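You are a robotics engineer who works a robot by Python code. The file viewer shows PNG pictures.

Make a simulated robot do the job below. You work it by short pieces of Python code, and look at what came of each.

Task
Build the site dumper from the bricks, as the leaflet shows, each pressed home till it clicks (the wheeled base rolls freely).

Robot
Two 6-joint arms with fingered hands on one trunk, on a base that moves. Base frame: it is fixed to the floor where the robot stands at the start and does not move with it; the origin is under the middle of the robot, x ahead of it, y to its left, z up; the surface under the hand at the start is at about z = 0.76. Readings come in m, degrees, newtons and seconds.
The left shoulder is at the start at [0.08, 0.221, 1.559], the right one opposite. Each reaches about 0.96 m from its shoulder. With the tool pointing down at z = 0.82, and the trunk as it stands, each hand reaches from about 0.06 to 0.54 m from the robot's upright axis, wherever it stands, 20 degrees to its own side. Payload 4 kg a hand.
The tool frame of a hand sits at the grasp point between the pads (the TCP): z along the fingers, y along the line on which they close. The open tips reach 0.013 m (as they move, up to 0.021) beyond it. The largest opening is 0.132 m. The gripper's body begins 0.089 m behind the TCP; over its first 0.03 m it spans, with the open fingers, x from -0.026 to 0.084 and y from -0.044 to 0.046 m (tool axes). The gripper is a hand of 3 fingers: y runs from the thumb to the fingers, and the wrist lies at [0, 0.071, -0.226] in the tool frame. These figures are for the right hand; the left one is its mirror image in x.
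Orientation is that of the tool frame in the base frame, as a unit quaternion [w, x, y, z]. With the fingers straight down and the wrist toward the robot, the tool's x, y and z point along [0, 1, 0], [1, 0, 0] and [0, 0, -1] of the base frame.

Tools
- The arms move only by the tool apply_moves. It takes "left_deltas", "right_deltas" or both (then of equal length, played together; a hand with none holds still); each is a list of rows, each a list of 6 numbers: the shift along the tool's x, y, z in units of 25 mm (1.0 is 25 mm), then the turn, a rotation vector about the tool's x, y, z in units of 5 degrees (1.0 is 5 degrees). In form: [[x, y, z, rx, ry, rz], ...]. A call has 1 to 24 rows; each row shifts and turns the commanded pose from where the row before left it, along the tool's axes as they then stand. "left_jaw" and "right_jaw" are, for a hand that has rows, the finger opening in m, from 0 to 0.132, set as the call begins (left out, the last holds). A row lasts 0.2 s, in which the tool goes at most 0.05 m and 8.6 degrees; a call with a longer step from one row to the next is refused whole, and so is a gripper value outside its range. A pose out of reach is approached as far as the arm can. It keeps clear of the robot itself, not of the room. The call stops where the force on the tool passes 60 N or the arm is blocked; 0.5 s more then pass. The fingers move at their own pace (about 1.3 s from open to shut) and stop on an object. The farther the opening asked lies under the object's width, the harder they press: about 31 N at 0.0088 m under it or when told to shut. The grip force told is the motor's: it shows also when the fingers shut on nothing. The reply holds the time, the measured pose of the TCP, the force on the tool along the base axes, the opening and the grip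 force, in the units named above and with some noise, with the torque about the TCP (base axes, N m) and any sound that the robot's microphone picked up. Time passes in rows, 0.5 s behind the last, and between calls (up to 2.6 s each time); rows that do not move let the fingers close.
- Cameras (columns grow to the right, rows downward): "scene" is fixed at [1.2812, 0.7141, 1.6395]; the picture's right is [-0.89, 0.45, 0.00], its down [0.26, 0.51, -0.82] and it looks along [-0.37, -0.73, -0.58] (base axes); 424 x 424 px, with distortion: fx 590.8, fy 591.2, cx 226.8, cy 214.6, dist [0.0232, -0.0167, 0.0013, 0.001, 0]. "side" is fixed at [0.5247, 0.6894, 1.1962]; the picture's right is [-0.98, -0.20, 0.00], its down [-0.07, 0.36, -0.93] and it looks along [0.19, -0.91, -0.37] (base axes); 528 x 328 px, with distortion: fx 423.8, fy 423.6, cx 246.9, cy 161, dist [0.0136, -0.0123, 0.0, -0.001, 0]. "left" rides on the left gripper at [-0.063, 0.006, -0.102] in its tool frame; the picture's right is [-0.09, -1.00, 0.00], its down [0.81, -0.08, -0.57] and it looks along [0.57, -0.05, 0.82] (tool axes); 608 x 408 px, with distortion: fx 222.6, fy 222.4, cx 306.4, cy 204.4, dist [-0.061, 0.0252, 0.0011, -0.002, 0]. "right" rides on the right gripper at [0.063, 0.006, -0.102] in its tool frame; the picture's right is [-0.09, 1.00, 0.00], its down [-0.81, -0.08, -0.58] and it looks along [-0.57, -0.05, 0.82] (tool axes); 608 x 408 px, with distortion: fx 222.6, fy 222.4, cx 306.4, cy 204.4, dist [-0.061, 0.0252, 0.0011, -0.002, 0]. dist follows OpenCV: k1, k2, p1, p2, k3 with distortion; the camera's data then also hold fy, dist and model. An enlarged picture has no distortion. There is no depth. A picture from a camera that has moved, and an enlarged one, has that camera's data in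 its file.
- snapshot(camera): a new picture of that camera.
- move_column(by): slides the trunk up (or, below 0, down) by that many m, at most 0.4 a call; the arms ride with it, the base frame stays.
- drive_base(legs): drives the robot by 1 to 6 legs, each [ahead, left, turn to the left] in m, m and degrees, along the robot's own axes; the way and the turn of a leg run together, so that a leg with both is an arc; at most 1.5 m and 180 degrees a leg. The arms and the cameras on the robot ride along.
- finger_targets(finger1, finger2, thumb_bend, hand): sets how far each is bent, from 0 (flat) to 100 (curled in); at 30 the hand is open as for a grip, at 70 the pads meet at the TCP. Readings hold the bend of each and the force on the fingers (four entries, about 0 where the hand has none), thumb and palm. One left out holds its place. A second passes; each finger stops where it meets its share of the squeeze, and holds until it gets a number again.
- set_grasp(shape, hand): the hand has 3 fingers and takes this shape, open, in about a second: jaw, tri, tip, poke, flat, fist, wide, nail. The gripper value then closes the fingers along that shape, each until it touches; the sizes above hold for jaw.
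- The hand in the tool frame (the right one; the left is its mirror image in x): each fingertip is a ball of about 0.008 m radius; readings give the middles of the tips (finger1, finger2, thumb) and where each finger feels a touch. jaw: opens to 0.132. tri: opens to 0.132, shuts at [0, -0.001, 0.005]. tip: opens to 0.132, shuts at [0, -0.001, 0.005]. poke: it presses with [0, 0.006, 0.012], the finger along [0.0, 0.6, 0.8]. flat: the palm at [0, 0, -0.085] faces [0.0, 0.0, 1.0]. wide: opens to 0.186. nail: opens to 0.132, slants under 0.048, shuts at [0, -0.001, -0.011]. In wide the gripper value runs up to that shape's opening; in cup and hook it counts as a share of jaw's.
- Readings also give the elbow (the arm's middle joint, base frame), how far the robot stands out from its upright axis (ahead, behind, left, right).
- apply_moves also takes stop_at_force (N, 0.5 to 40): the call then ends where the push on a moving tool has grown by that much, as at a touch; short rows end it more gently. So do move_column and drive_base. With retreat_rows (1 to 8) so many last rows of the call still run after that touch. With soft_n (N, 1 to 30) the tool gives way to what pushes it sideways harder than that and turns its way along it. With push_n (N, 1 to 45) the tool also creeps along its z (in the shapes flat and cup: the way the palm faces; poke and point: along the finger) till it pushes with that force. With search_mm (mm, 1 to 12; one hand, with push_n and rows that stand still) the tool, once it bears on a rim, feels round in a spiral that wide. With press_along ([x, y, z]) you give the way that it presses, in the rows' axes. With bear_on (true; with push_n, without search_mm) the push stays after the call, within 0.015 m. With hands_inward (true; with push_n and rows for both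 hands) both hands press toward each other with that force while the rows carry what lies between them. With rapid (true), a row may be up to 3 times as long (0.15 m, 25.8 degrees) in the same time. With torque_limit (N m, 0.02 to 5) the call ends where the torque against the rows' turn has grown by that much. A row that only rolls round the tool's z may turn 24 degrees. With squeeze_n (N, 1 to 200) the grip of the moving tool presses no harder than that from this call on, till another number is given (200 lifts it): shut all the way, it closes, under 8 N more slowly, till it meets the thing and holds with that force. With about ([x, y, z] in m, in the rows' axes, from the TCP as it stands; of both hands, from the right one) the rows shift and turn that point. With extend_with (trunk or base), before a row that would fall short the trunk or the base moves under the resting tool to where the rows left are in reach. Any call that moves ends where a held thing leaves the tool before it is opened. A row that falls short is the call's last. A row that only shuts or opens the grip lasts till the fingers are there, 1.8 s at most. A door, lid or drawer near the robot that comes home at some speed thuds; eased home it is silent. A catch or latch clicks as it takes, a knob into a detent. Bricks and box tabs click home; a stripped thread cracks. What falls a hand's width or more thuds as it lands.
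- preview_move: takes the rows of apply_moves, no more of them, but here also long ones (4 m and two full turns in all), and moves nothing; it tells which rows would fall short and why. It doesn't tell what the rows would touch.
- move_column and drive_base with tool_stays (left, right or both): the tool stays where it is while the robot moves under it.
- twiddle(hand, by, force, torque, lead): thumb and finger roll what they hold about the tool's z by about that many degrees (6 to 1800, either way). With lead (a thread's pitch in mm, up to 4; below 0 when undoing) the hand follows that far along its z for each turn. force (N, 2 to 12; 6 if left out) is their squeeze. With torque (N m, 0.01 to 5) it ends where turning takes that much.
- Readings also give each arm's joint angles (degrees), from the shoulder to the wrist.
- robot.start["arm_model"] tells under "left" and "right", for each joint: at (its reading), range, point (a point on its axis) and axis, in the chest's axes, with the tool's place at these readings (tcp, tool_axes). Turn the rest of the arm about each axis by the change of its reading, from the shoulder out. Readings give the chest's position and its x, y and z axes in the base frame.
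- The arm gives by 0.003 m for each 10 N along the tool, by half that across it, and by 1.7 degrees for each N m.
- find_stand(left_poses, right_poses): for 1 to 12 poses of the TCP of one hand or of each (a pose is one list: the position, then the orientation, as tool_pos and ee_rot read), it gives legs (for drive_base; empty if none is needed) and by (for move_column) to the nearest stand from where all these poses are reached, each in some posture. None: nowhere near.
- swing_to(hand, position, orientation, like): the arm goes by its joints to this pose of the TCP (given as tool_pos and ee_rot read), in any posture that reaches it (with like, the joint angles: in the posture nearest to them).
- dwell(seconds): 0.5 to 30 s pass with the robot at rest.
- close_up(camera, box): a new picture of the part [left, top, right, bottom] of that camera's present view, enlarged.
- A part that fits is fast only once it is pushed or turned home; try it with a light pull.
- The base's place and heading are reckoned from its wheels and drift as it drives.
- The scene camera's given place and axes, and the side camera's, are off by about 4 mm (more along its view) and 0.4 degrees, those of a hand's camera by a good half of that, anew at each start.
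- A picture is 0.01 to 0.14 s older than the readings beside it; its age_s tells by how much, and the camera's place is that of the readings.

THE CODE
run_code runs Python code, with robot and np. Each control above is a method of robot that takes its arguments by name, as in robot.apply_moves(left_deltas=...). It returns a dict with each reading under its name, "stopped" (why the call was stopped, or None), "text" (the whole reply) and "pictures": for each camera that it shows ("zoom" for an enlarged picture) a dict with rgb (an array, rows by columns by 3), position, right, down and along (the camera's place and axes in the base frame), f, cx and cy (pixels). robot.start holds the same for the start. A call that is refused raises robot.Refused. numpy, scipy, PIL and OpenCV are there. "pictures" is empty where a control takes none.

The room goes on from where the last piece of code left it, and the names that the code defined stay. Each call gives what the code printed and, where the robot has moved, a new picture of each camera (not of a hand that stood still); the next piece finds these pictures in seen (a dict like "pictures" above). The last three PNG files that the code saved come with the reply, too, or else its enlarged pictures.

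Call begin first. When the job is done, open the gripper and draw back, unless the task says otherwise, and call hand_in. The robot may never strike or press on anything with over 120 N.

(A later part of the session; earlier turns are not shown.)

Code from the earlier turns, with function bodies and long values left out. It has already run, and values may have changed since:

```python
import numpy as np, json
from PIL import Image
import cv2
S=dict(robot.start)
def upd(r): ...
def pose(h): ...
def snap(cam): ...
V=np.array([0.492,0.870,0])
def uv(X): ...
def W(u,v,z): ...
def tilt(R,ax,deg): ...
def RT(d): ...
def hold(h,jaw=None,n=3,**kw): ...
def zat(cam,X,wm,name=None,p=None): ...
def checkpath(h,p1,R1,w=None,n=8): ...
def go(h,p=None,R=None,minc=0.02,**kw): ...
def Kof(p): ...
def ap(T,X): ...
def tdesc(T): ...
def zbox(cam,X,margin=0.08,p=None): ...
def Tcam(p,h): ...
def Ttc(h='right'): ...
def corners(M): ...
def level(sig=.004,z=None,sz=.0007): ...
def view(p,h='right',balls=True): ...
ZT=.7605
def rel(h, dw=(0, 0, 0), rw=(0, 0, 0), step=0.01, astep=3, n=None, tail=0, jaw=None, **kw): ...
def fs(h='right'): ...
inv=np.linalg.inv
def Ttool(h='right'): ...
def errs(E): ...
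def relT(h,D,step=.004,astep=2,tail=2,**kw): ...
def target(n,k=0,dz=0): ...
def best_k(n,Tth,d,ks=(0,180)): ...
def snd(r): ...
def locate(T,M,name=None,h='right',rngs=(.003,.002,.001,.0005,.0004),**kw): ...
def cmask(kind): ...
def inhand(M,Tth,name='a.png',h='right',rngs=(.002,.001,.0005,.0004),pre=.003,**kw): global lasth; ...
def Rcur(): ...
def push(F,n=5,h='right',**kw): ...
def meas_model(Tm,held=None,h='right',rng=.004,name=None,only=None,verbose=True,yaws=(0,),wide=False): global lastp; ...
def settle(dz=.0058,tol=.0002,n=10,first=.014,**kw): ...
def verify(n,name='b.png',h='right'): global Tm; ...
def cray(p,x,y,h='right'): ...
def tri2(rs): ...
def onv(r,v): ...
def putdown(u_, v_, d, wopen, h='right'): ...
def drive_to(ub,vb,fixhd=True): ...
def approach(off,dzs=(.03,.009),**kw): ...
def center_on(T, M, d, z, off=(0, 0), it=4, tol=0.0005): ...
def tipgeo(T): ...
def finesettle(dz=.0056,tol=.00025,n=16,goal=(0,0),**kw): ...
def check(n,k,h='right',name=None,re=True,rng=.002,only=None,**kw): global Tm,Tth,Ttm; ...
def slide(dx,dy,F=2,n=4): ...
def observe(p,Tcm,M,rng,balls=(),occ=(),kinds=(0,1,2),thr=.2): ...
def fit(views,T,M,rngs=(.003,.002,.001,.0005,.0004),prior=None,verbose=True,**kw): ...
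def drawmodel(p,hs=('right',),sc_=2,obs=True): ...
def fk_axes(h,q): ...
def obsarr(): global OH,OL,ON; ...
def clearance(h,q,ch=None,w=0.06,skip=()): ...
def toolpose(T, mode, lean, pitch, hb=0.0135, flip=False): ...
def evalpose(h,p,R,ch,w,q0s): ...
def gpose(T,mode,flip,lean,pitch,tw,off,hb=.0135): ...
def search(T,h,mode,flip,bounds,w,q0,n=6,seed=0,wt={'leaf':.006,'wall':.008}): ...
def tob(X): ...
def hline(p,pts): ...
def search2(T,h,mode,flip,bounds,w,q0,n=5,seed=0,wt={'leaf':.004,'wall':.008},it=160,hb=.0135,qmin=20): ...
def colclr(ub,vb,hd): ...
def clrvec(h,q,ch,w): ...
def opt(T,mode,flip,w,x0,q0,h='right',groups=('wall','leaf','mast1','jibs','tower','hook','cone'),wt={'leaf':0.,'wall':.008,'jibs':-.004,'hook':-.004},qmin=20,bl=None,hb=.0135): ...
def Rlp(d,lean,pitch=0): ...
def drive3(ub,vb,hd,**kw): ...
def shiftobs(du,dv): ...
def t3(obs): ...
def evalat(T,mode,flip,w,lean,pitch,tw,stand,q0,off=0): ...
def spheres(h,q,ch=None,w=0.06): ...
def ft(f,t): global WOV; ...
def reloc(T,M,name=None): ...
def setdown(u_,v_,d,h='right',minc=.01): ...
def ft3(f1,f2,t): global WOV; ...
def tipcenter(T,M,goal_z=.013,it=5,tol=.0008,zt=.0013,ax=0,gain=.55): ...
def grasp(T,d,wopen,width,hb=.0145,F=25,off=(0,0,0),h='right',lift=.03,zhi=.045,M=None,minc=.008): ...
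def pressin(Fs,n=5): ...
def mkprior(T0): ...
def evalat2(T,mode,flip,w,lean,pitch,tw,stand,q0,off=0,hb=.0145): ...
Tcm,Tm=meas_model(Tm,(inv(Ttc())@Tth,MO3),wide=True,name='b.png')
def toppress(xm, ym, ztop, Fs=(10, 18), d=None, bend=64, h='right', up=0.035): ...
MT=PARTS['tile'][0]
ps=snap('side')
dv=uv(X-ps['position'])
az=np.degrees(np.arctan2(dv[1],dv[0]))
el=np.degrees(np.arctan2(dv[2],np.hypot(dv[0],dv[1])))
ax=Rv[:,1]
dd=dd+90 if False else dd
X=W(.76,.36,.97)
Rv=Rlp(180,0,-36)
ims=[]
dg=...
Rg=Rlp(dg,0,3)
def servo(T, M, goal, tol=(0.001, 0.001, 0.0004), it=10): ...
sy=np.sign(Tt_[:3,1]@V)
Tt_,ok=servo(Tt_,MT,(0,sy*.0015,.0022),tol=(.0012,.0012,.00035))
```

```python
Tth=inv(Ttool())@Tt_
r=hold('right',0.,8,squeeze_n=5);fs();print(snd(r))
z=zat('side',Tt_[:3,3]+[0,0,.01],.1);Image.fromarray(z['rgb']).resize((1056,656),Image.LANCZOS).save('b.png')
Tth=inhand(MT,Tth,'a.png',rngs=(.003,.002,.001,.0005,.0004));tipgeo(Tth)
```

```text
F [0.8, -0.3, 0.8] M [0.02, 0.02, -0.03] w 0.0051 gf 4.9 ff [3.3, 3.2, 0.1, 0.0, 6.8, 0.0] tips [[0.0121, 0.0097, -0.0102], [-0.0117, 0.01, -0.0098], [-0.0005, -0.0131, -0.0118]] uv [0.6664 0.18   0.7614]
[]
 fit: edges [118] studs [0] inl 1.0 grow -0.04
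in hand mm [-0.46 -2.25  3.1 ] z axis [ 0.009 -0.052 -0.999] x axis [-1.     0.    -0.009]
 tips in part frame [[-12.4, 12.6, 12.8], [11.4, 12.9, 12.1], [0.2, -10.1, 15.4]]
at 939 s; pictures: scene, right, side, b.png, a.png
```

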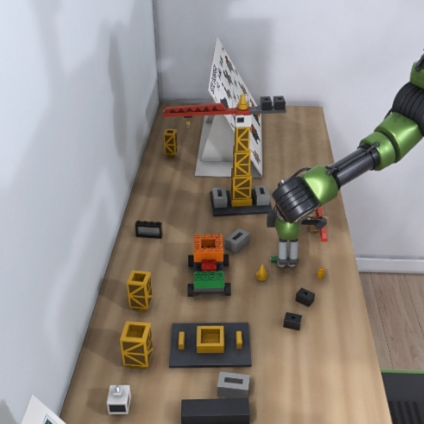

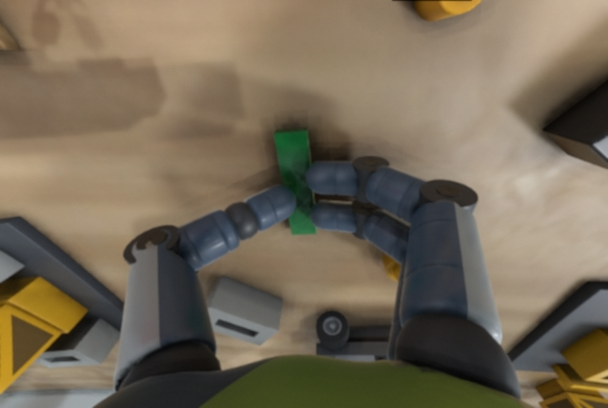

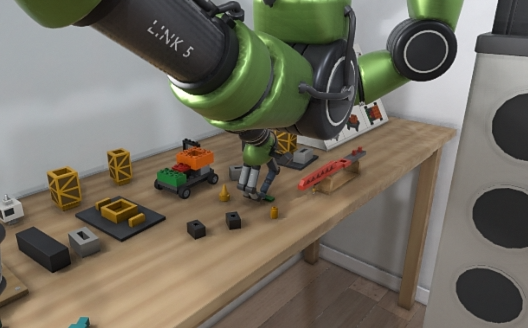

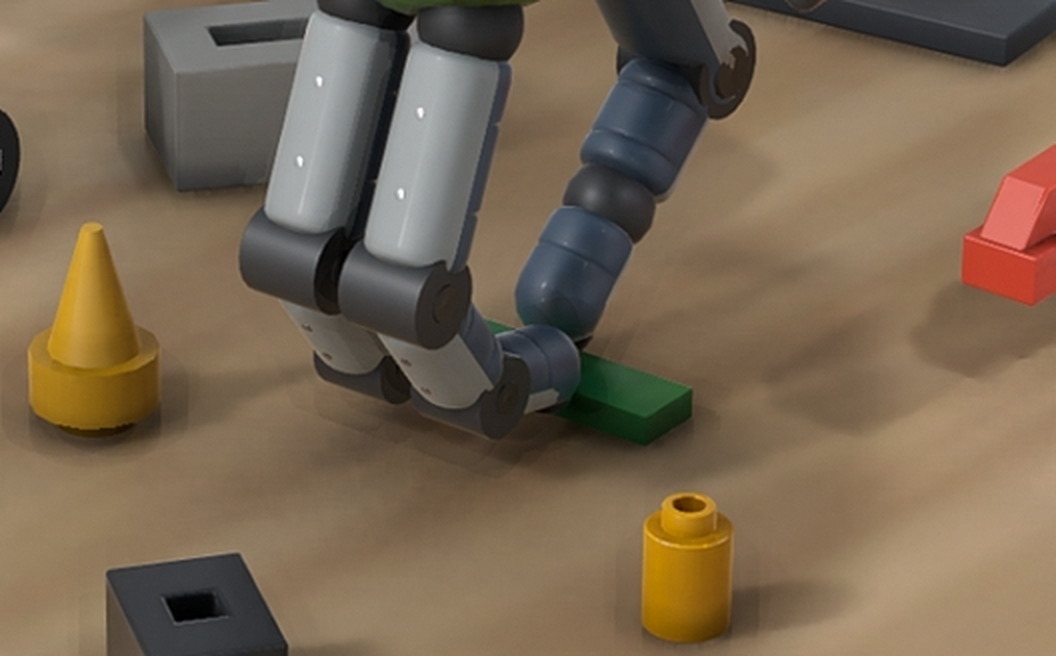

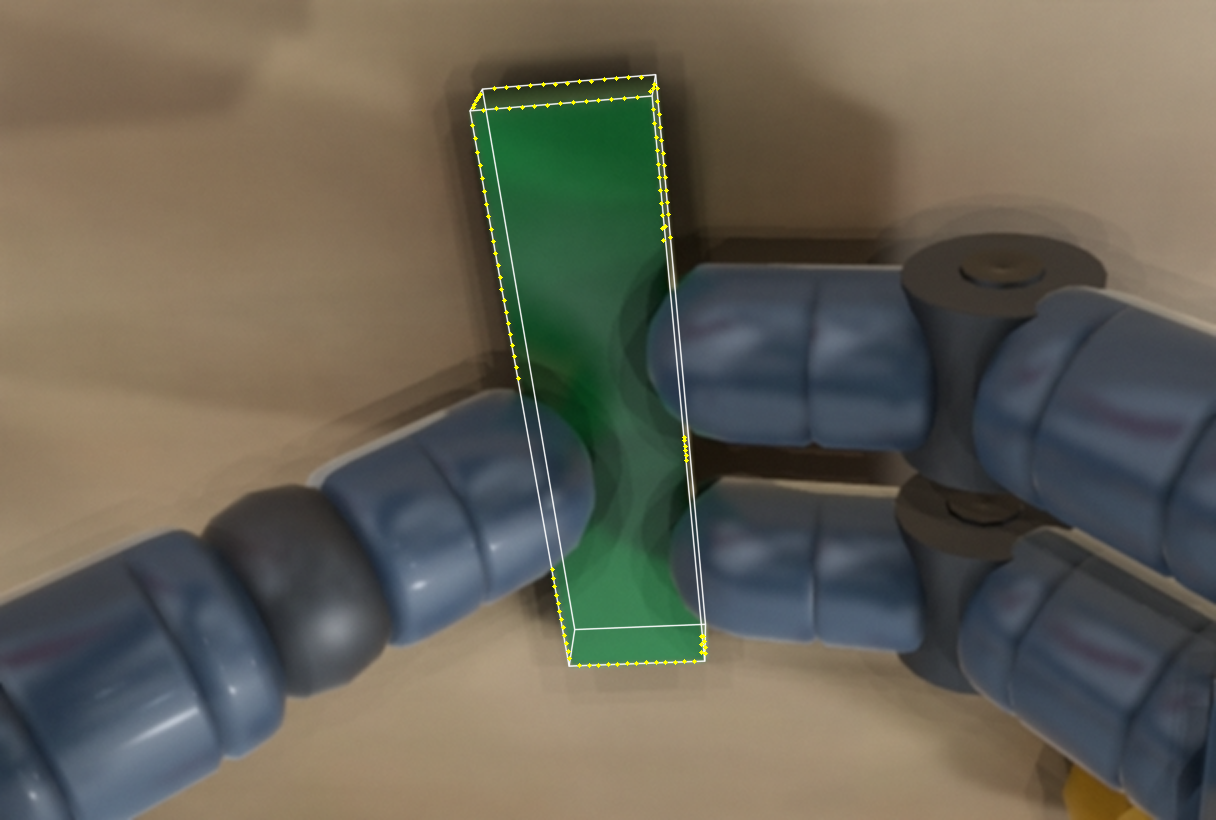

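```python
r=rel('right',[0,0,.010],step=.004,tail=2);fs();print(snd(r))
Tth=inhand(MT,Tth,None,rngs=(.002,.001,.0005,.0004));tipgeo(Tth)
upd(robot.dwell(seconds=3));Tth=inhand(MT,Tth,'a.png',rngs=(.002,.001,.0005,.0004));tipgeo(Tth);fs()
z=zat('side',Tt_[:3,3]+[0,0,.02],.1);Image.fromarray(z['rgb']).resize((1056,656),Image.LANCZOS).save('b.png')
```

```text
F [0.1, -0.7, 0.0] M [0.01, -0.02, 0.02] w 0.0054 gf 5.3 ff [3.0, 3.1, 0.0, 0.1, 6.4, 0.0] tips [[0.0121, 0.0097, -0.0102], [-0.0117, 0.01, -0.0098], [-0.0005, -0.0131, -0.0118]] uv [0.6657 0.1788 0.7734]
[]
 fit: edges [117] studs [0] inl 0.97 grow -0.08
in hand mm [-0.06 -2.07  2.44] z axis [ 0.    -0.059 -0.998] x axis [-1.     0.001 -0.   ]
 tips in part frame [[-12.1, 12.5, 11.9], [11.7, 12.8, 11.5], [0.4, -10.2, 14.9]]
 fit: edges [116] studs [0] inl 0.97 grow -0.08
in hand mm [-0.06 -2.06  2.42] z axis [ 0.    -0.06  -0.998] x axis [-1.     0.001 -0.   ]
 tips in part frame [[-12.1, 12.5, 11.9], [11.7, 12.8, 11.5], [0.4, -10.2, 14.9]]
  F [0.0, -1.0, 0.5] M [-0.01, -0.01, -0.03] w 0.0054 gf 5.0 ff [3.1, 3.1, 0.1, 0.0, 6.5, 0.0] tips [[0.0121, 0.0097, -0.0102], [-0.0117, 0.01, -0.0098], [-0.0005, -0.0131, -0.0118]] uv [0.6657 0.1789 0.7733]
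at 943 s; pictures: scene, right, side, a.png, b.png
```

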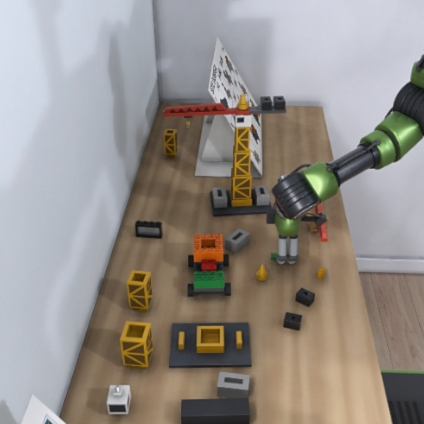

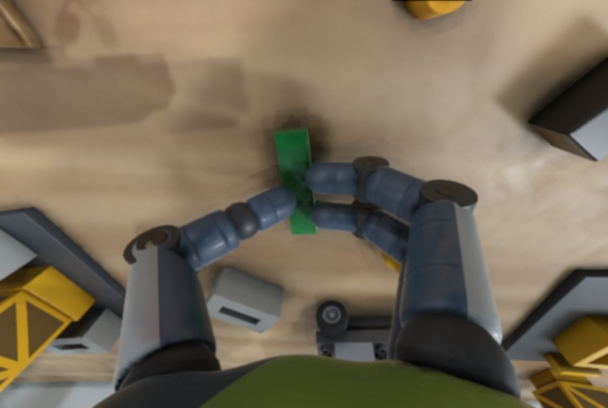

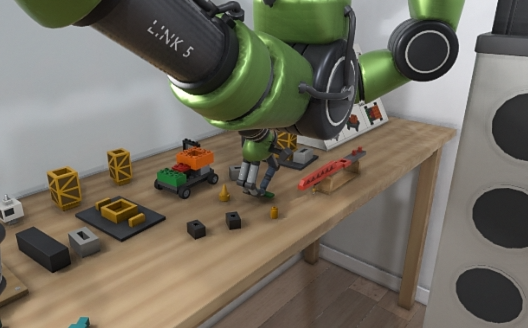

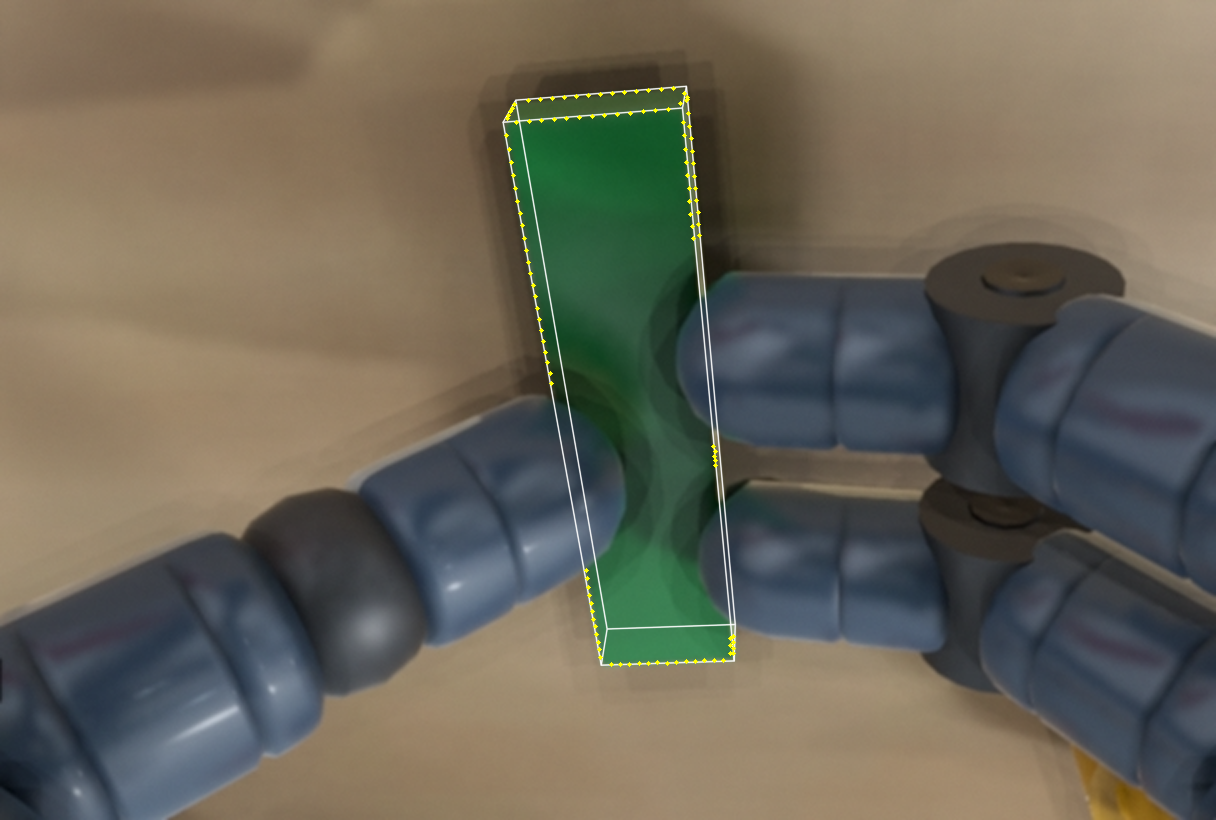

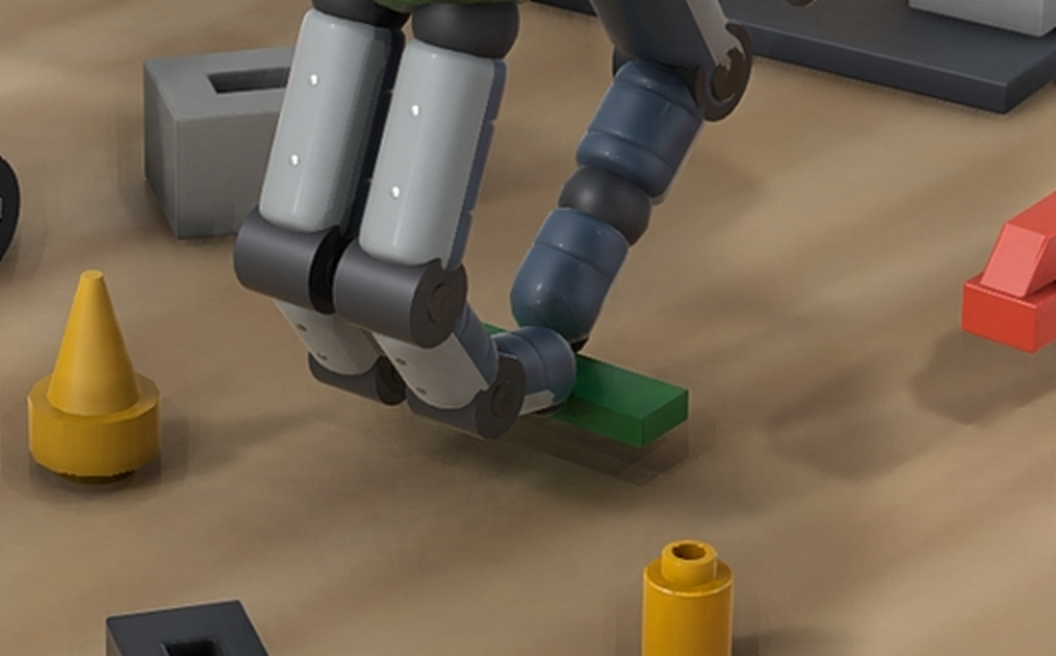

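```python
PR=mkprior(Tth);cur='tile';k=best_k(cur,Tth,94.5)
rel('right',[0,0,.075],step=.008)
Tt=Tm@target(cur,k,.035)@inv(Tth);print(uv(Tt[:3,3]),checkpath('right',Tt[:3,3],Tt[:3,:3]))
go('right',Tt[:3,3]+[0,0,.005],Tt[:3,:3],step=.015,minc=.02);hold('right',None,2)
Tth=inhand(MT,Tth,'a.png',prior=PR);Tm_old=Tm.copy();Tcm,Tm=meas_model(Tm,(inv(Ttc())@Tth,MT),wide=True,name='b.png');print('shift',uv(Tm[:3,3])-uv(Tm_old[:3,3]))
zz=zat('side',ap(Tm,np.array([-.02,0,.0])),.12);im=cv2.resize(np.asarray(zz['rgb']).astype('uint8'),None,fx=2,fy=2,interpolation=cv2.INTER_CUBIC);Image.fromarray(im).save('c.png');print(S['right_joint angles'])
```

```text
[0.8389 0.3145 0.8472] ((0.073, 'jib2', 'tip'), 3.460584206884972e-09, array([-34.6516,  36.6528,   0.    ,  36.1289, -36.7283, -96.5565, -56.0138]))
right t 948.8 p [ 0.8874 -0.1413  0.8523] z [-0.025 -0.058 -0.998] yaw_y 64.57 F [-0.5, -0.3, 0.1] w 0.0048 gf 4.8 stop None
 fit: edges [119] studs [0] inl 0.87 grow -0.05
in hand mm [-0.06 -2.5   2.56] z axis [-0.001 -0.105 -0.994] x axis [-1.     0.001  0.001]
 wide search: shift mm [ 6.  -4.5  0. ] yaw 0 score 3.79 vs 1.90
 model: studs 19 / 20 err 0.23 0.77 [0.8388 0.2508 0.7912] -85.88 [-0.002  0.004  1.   ] 
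shift [-0.0047 -0.0056  0.0004]
[-34.7, 36.2, 0.0, 38.1, -36.8, -97.9, -56.8]
at 949 s; pictures: scene, right, side, a.png, b.png, c.png
```

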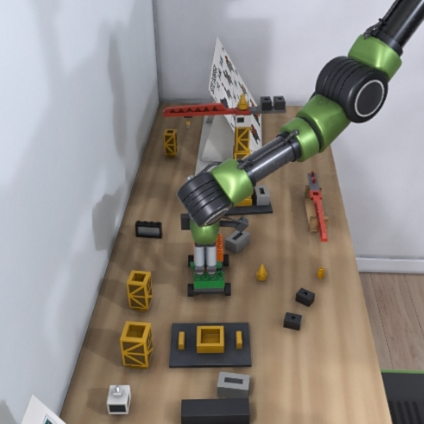

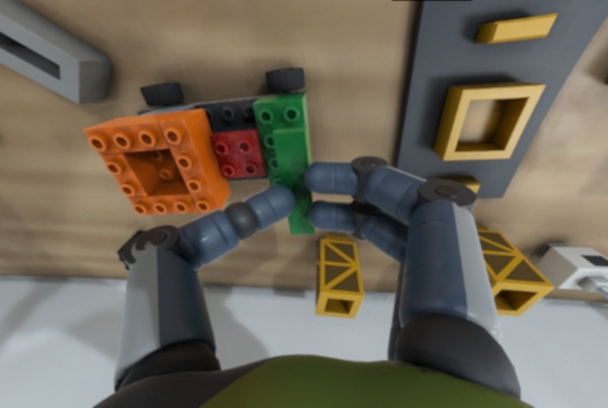

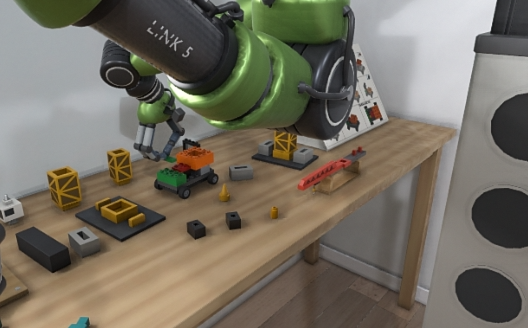

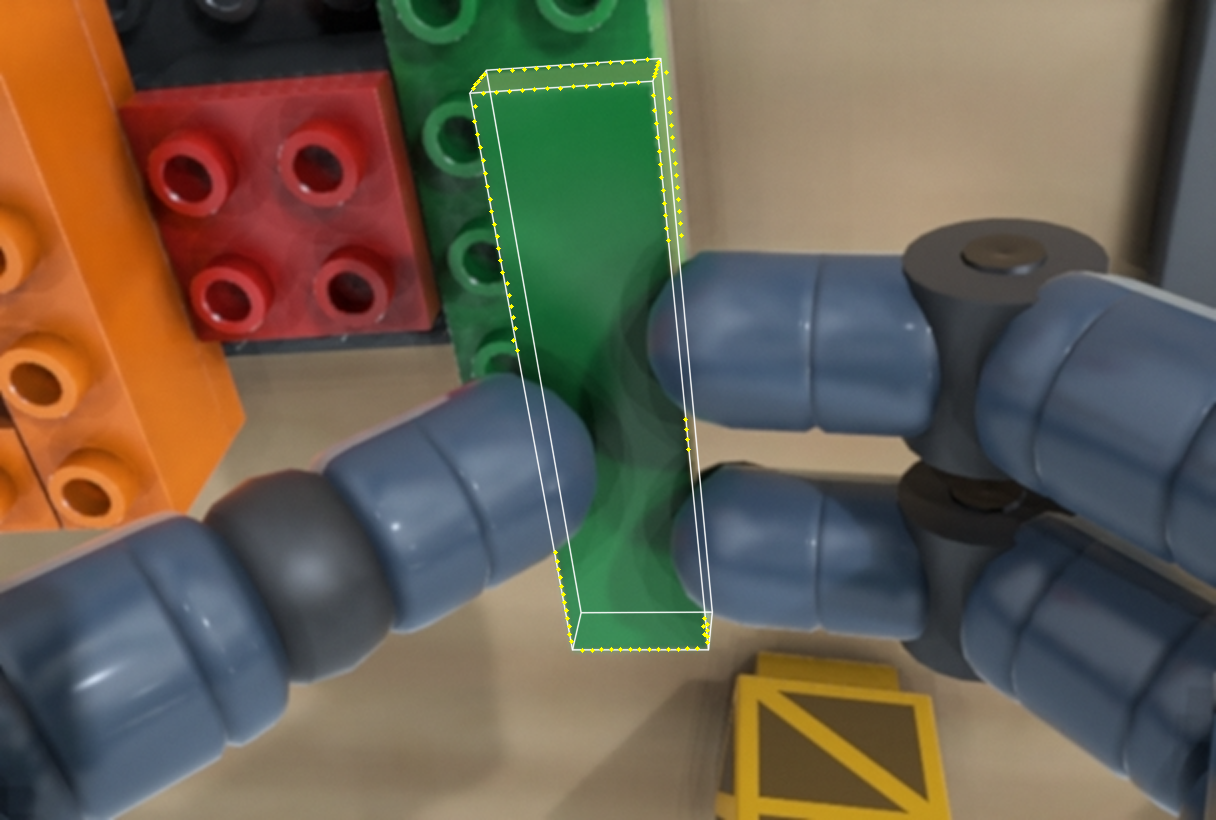

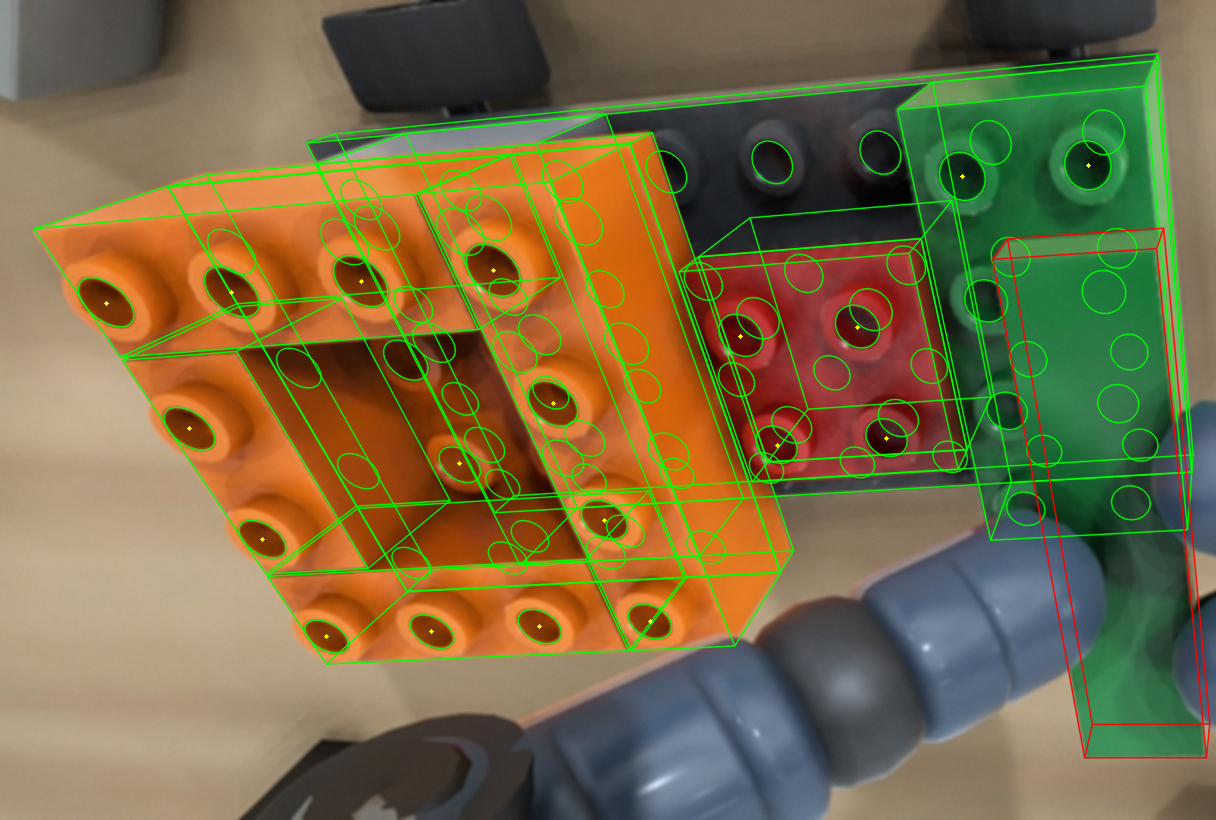

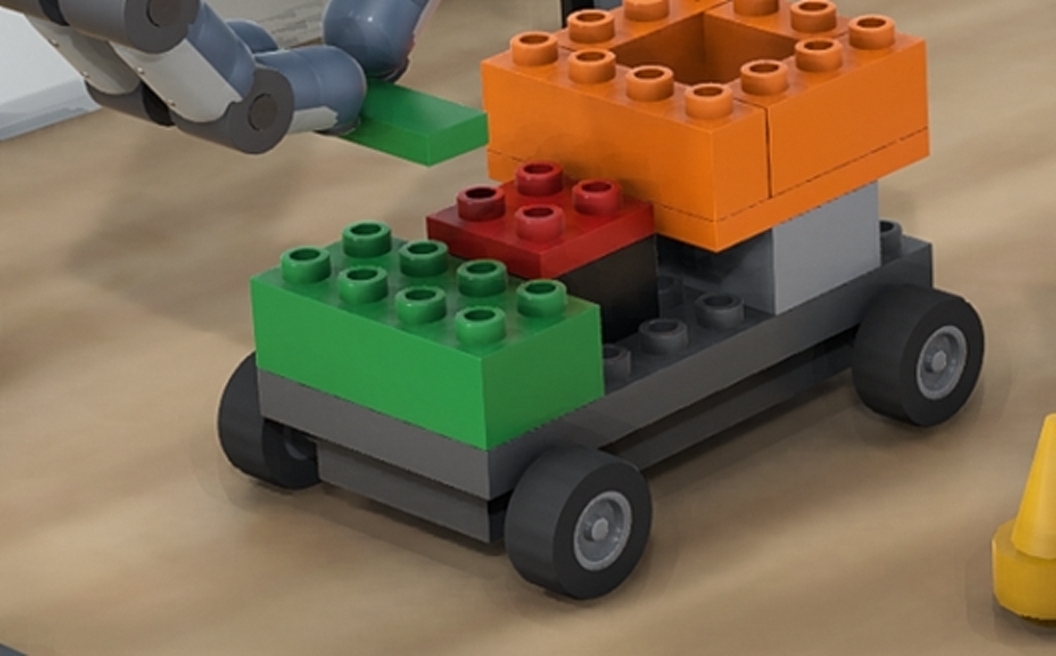

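```python
def onmodel(p,x,y,axis,val):
    T=inv(Tm)@Tcam(p,'right');d=T[:3,:3]@np.linalg.inv(Kof(p))@np.array([x,y,1.]);return (T[:3,3]+d*(val-T[axis,3])/d[axis])*1e3
for zz_ in(-.016,-.019): print('front axle',onmodel(lastp,1065/2,52/2,2,zz_).round(1),'rear',onmodel(lastp,465/2,108/2,2,zz_).round(1))
r=upd(robot.move_column(by=-.03,tool_stays='right'))
rel('right',.032*V,step=.01,tail=2)
Tth=inhand(MT,Tth,'a.png',prior=PR);Tth_t=Tth.copy();print(S['right_joint angles'])
rel('right',-.036*V,step=.01,tail=2)
E=check(cur,k,re=False)
for dz in(.02,.010):
    relT('right',Ttm@target(cur,k,dz)@inv(Tth),step=.004);E=check(cur,k,re=False)
E,ok=finesettle(dz=.0065,tol=.00025);print(ok);E=check(cur,k,re=False,name='b.png')
zz=zat('side',ap(Tm,np.array([-.04,0,.02])),.1);Image.fromarray(zz['rgb']).resize((1056,656),Image.LANCZOS).save('c.png')
```

```text
front axle [-49.2 -31.7 -16. ] rear [ 47.9 -32.2 -16. ]
front axle [-48.7 -31.4 -19. ] rear [ 49.9 -31.8 -19. ]
 fit: edges [123] studs [0] inl 0.98 grow -0.10
in hand mm [-0.05 -2.73  2.34] z axis [ 0.002 -0.064 -0.998] x axis [-1.     0.    -0.002]
[-37.4, 39.3, 0.0, 37.4, -36.1, -101.3, -56.1]
 brick vs seat: pos mm [ 7.1   0.11 39.06] rot deg [ 0.29  0.09 -0.02]
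 brick vs seat: pos mm [-1.5  -0.14 19.08] rot deg [-0.31  0.2   0.03]
 brick vs seat: pos mm [ 1.29  1.86 10.16] rot deg [ 0.16 -0.28 -0.05]
 brick vs seat: pos mm [ 1.32  1.78 10.04] rot deg [ 0.13 -0.25 -0.06]
 brick vs seat: pos mm [ 0.02 -0.26  6.24] rot deg [ 0.2  -0.29 -0.03]
 brick vs seat: pos mm [ 0.03 -1.26  6.4 ] rot deg [ 0.2  -0.3  -0.05]
 brick vs seat: pos mm [ 0.12 -0.18  6.54] rot deg [ 0.15 -0.27 -0.05]
True
 brick vs seat: pos mm [ 0.1  -0.16  6.57] rot deg [ 0.17 -0.28 -0.04]
at 958 s; pictures: scene, right, left, side, a.png, b.png, c.png
```

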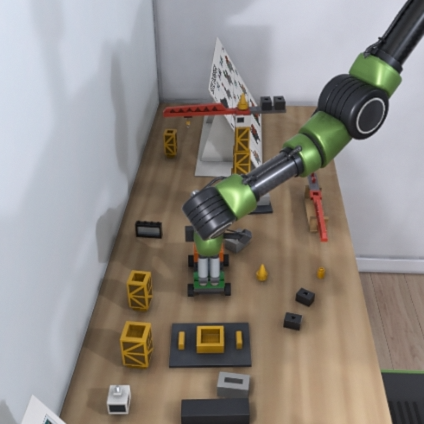

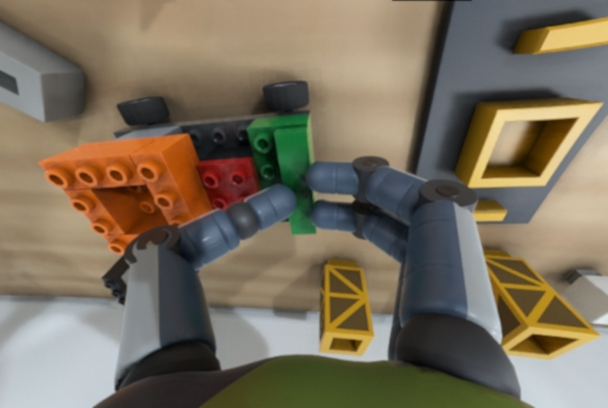

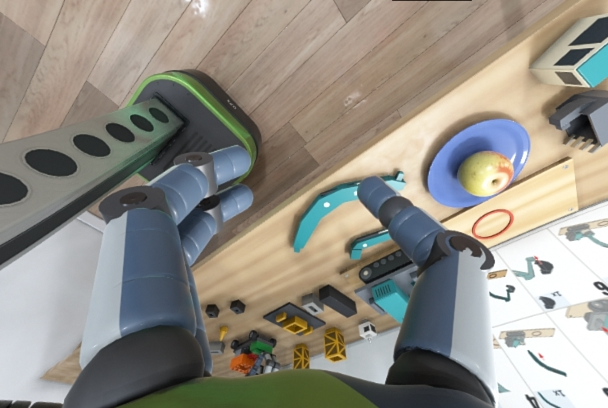

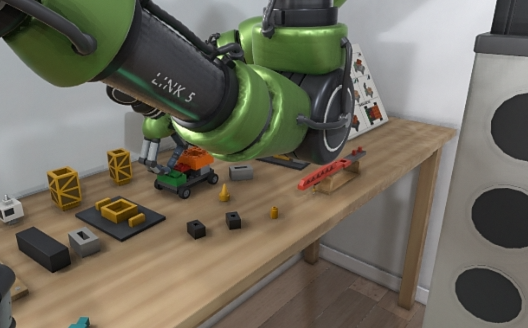

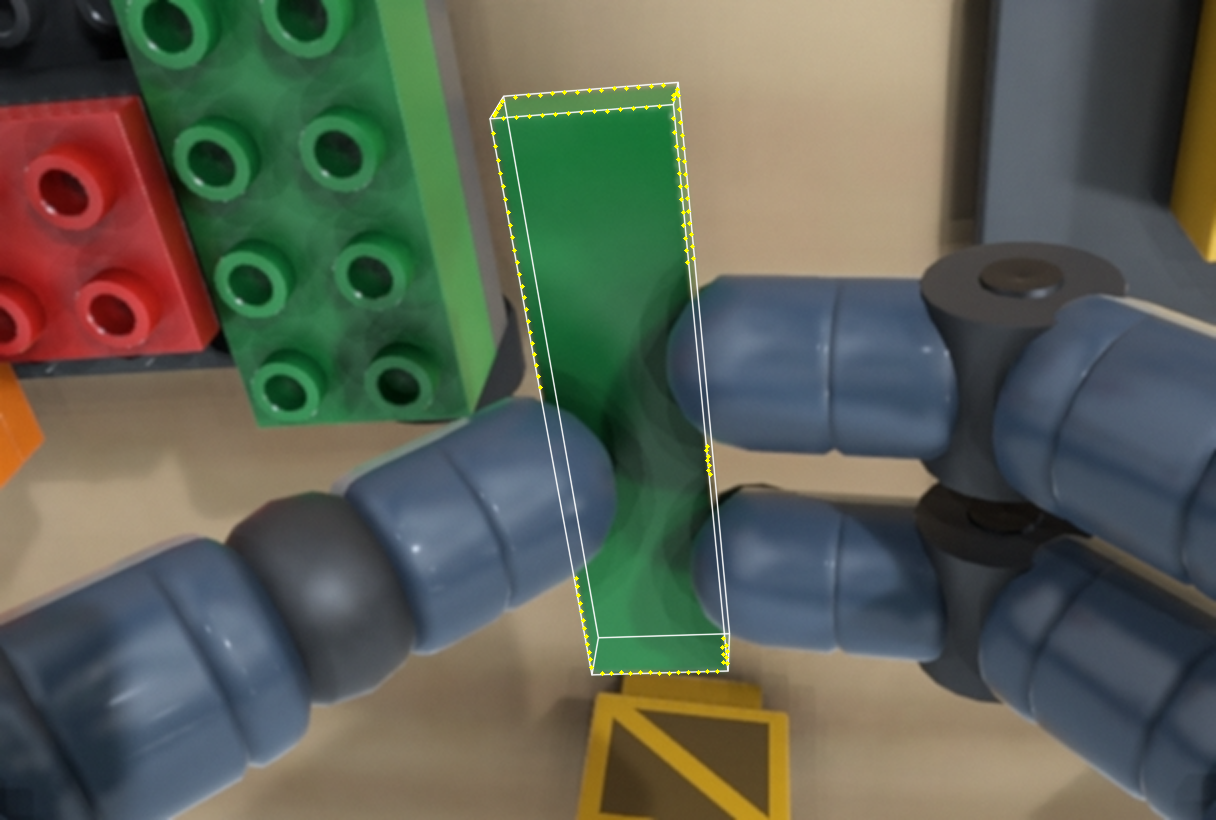

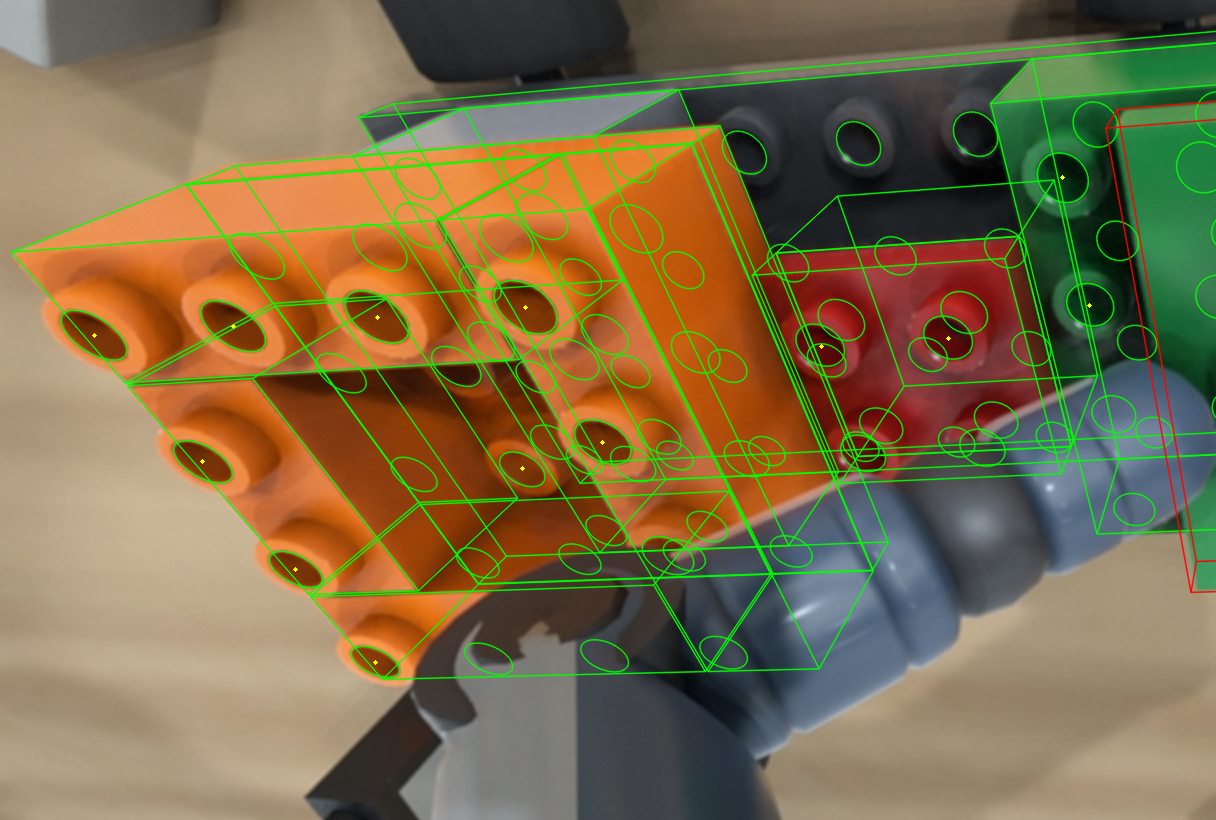

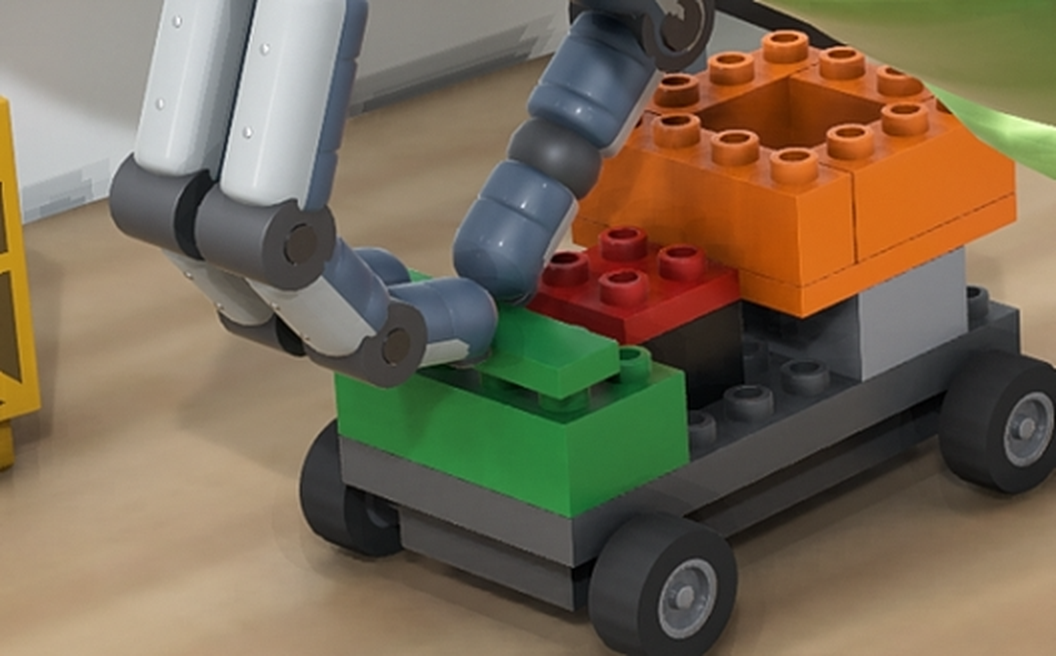

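```python
def mkprior2(T0,sz=.0001,sr=.006):
    def f(T): return np.array([(T[0,3]-T0[0,3])/.00002,(T[2,3]-T0[2,3])/sz*3,(T[2,0]-T0[2,0])/.001,(T[2,1]-T0[2,1])/sr*3])
    return f
PR=mkprior2(Tth_t)
Tth=Tth_t.copy();Tth[1,3]+=.0008
E=check(cur,k,name='b.png',prior=PR,rngs=(.001,.0006,.0004));fs()
```

```text
fit: edges [114] studs [0] inl 0.96 grow -0.07
in hand mm [-0.03 -2.    2.37] z axis [ 0.002 -0.063 -0.998] x axis [-1.    -0.001 -0.001]
 model: studs 13 / 14 err 0.17 0.74 [0.8383 0.2516 0.7921] -85.85 [-0.001  0.005  1.   ] 
 brick vs seat: pos mm [0.09 0.56 6.5 ] rot deg [ 0.14 -0.28 -0.11]
  F [-0.6, -0.2, 0.0] M [0.01, 0.01, 0.01] w 0.0045 gf 4.8 ff [2.6, 3.3, 0.1, 0.0, 6.0, 0.0] tips [[0.0112, 0.01, -0.0101], [-0.0117, 0.01, -0.0098], [0.0002, -0.0129, -0.0124]] uv [0.8339 0.3097 0.819 ]
at 958 s; pictures: a.png, b.png
```

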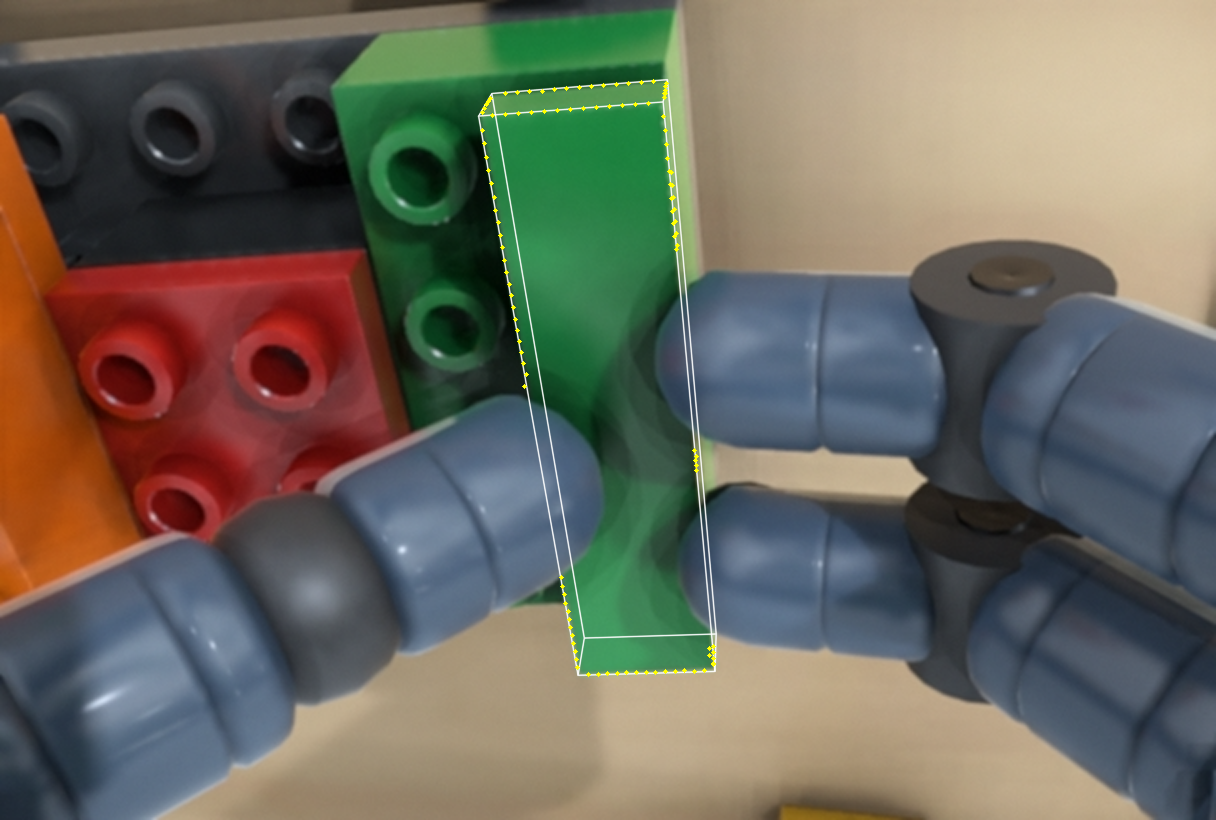

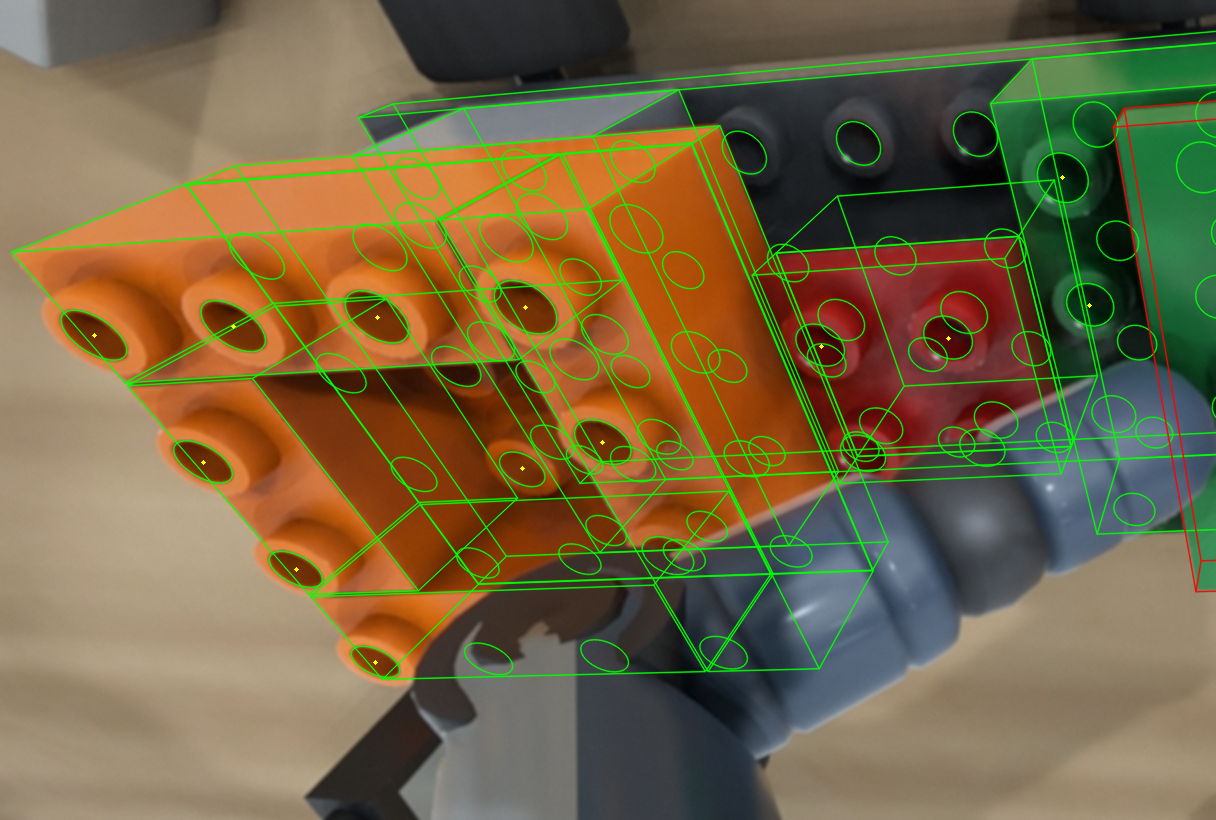

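```python
import io,contextlib
def qcheck(**kw):
    with contextlib.redirect_stdout(io.StringIO()): E=check(cur,k,re=True,**kw)
    print(' E',errs(E),'in hand',(Tth[:3,3]*1e3).round(2));return E
def finesettle2(dz=.0062,tol=.00025,n=14,goal=(0,0),**kw):
    E=qcheck(**kw);g=np.r_[goal,dz]
    for i in range(n):
        e=E[:3,3]-g
        if np.linalg.norm(e[:2])<tol and -.0010<e[2]<.0012: return E,True
        gain=1. if np.linalg.norm(e)>.0015 else .5
        rel('right',Rcur()@(-e*gain),n=1,tail=2);E=qcheck(**kw)
    return E,False
KW=dict(prior=PR,rngs=(.0012,.0006,.0004))
E,ok=finesettle2(**KW);print(ok)
if ok:
    push(2.5,8);E=check(cur,k,name='b.png',prior=mkprior2(Tth_t,.0005,.03),rngs=(.0012,.0006,.0004));fs()
zz=zat('side',ap(Tm,np.array([-.04,0,.02])),.1);Image.fromarray(zz['rgb']).resize((1056,656),Image.LANCZOS).save('c.png')
```

```text
E pos mm [0.08 0.58 6.51] rot deg [ 0.15 -0.28 -0.11] in hand [-0.03 -2.    2.37]
 E pos mm [0.14 0.51 6.72] rot deg [ 0.17 -0.27 -0.1 ] in hand [-0.03 -1.99  2.37]
 E pos mm [-1.12 -0.47  6.71] rot deg [ 0.15 -0.27 -0.26] in hand [-0.04 -1.94  2.36]
 E pos mm [0.15 0.31 5.82] rot deg [ 0.2  -0.33 -0.06] in hand [-0.04 -1.99  2.36]
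 E pos mm [ 0.12 -0.68  6.06] rot deg [ 0.19 -0.28 -0.21] in hand [-0.04 -1.92  2.36]
 E pos mm [ 0.07 -0.69  6.08] rot deg [ 0.19 -0.24 -0.21] in hand [-0.05 -1.9   2.35]
 E pos mm [-0.06  0.26  6.22] rot deg [ 0.15 -0.31 -0.07] in hand [-0.03 -2.01  2.37]
 E pos mm [0.15 0.2  6.29] rot deg [ 0.2  -0.32 -0.11] in hand [-0.03 -2.01  2.37]
 E pos mm [0.11 0.18 6.26] rot deg [ 0.2 -0.3 -0.1] in hand [-0.03 -2.    2.36]
True
push 2.5 z 0.8173 F [-0.9, -0.2, 1.6] w 0.0051 []
 fit: edges [115] studs [0] inl 0.98 grow -0.09
in hand mm [-0.06 -2.15  2.42] z axis [ 0.001 -0.056 -0.998] x axis [-1.    -0.    -0.001]
 model: studs 13 / 14 err 0.27 0.64 [0.8379 0.2518 0.7915] -85.88 [-0.001  0.005  1.   ] 
 brick vs seat: pos mm [-0.11 -0.05  3.98] rot deg [-0.29 -0.23 -0.02]
  F [-0.9, -0.2, 1.6] M [-0.01, -0.01, -0.05] w 0.0051 gf 5.0 ff [3.6, 3.6, 0.0, 0.1, 7.1, 0.0] tips [[0.0112, 0.01, -0.0101], [-0.0117, 0.01, -0.0098], [0.0002, -0.0129, -0.0124]] uv [0.8347 0.3098 0.8173]
at 966 s; pictures: scene, side, a.png, b.png, c.png
```

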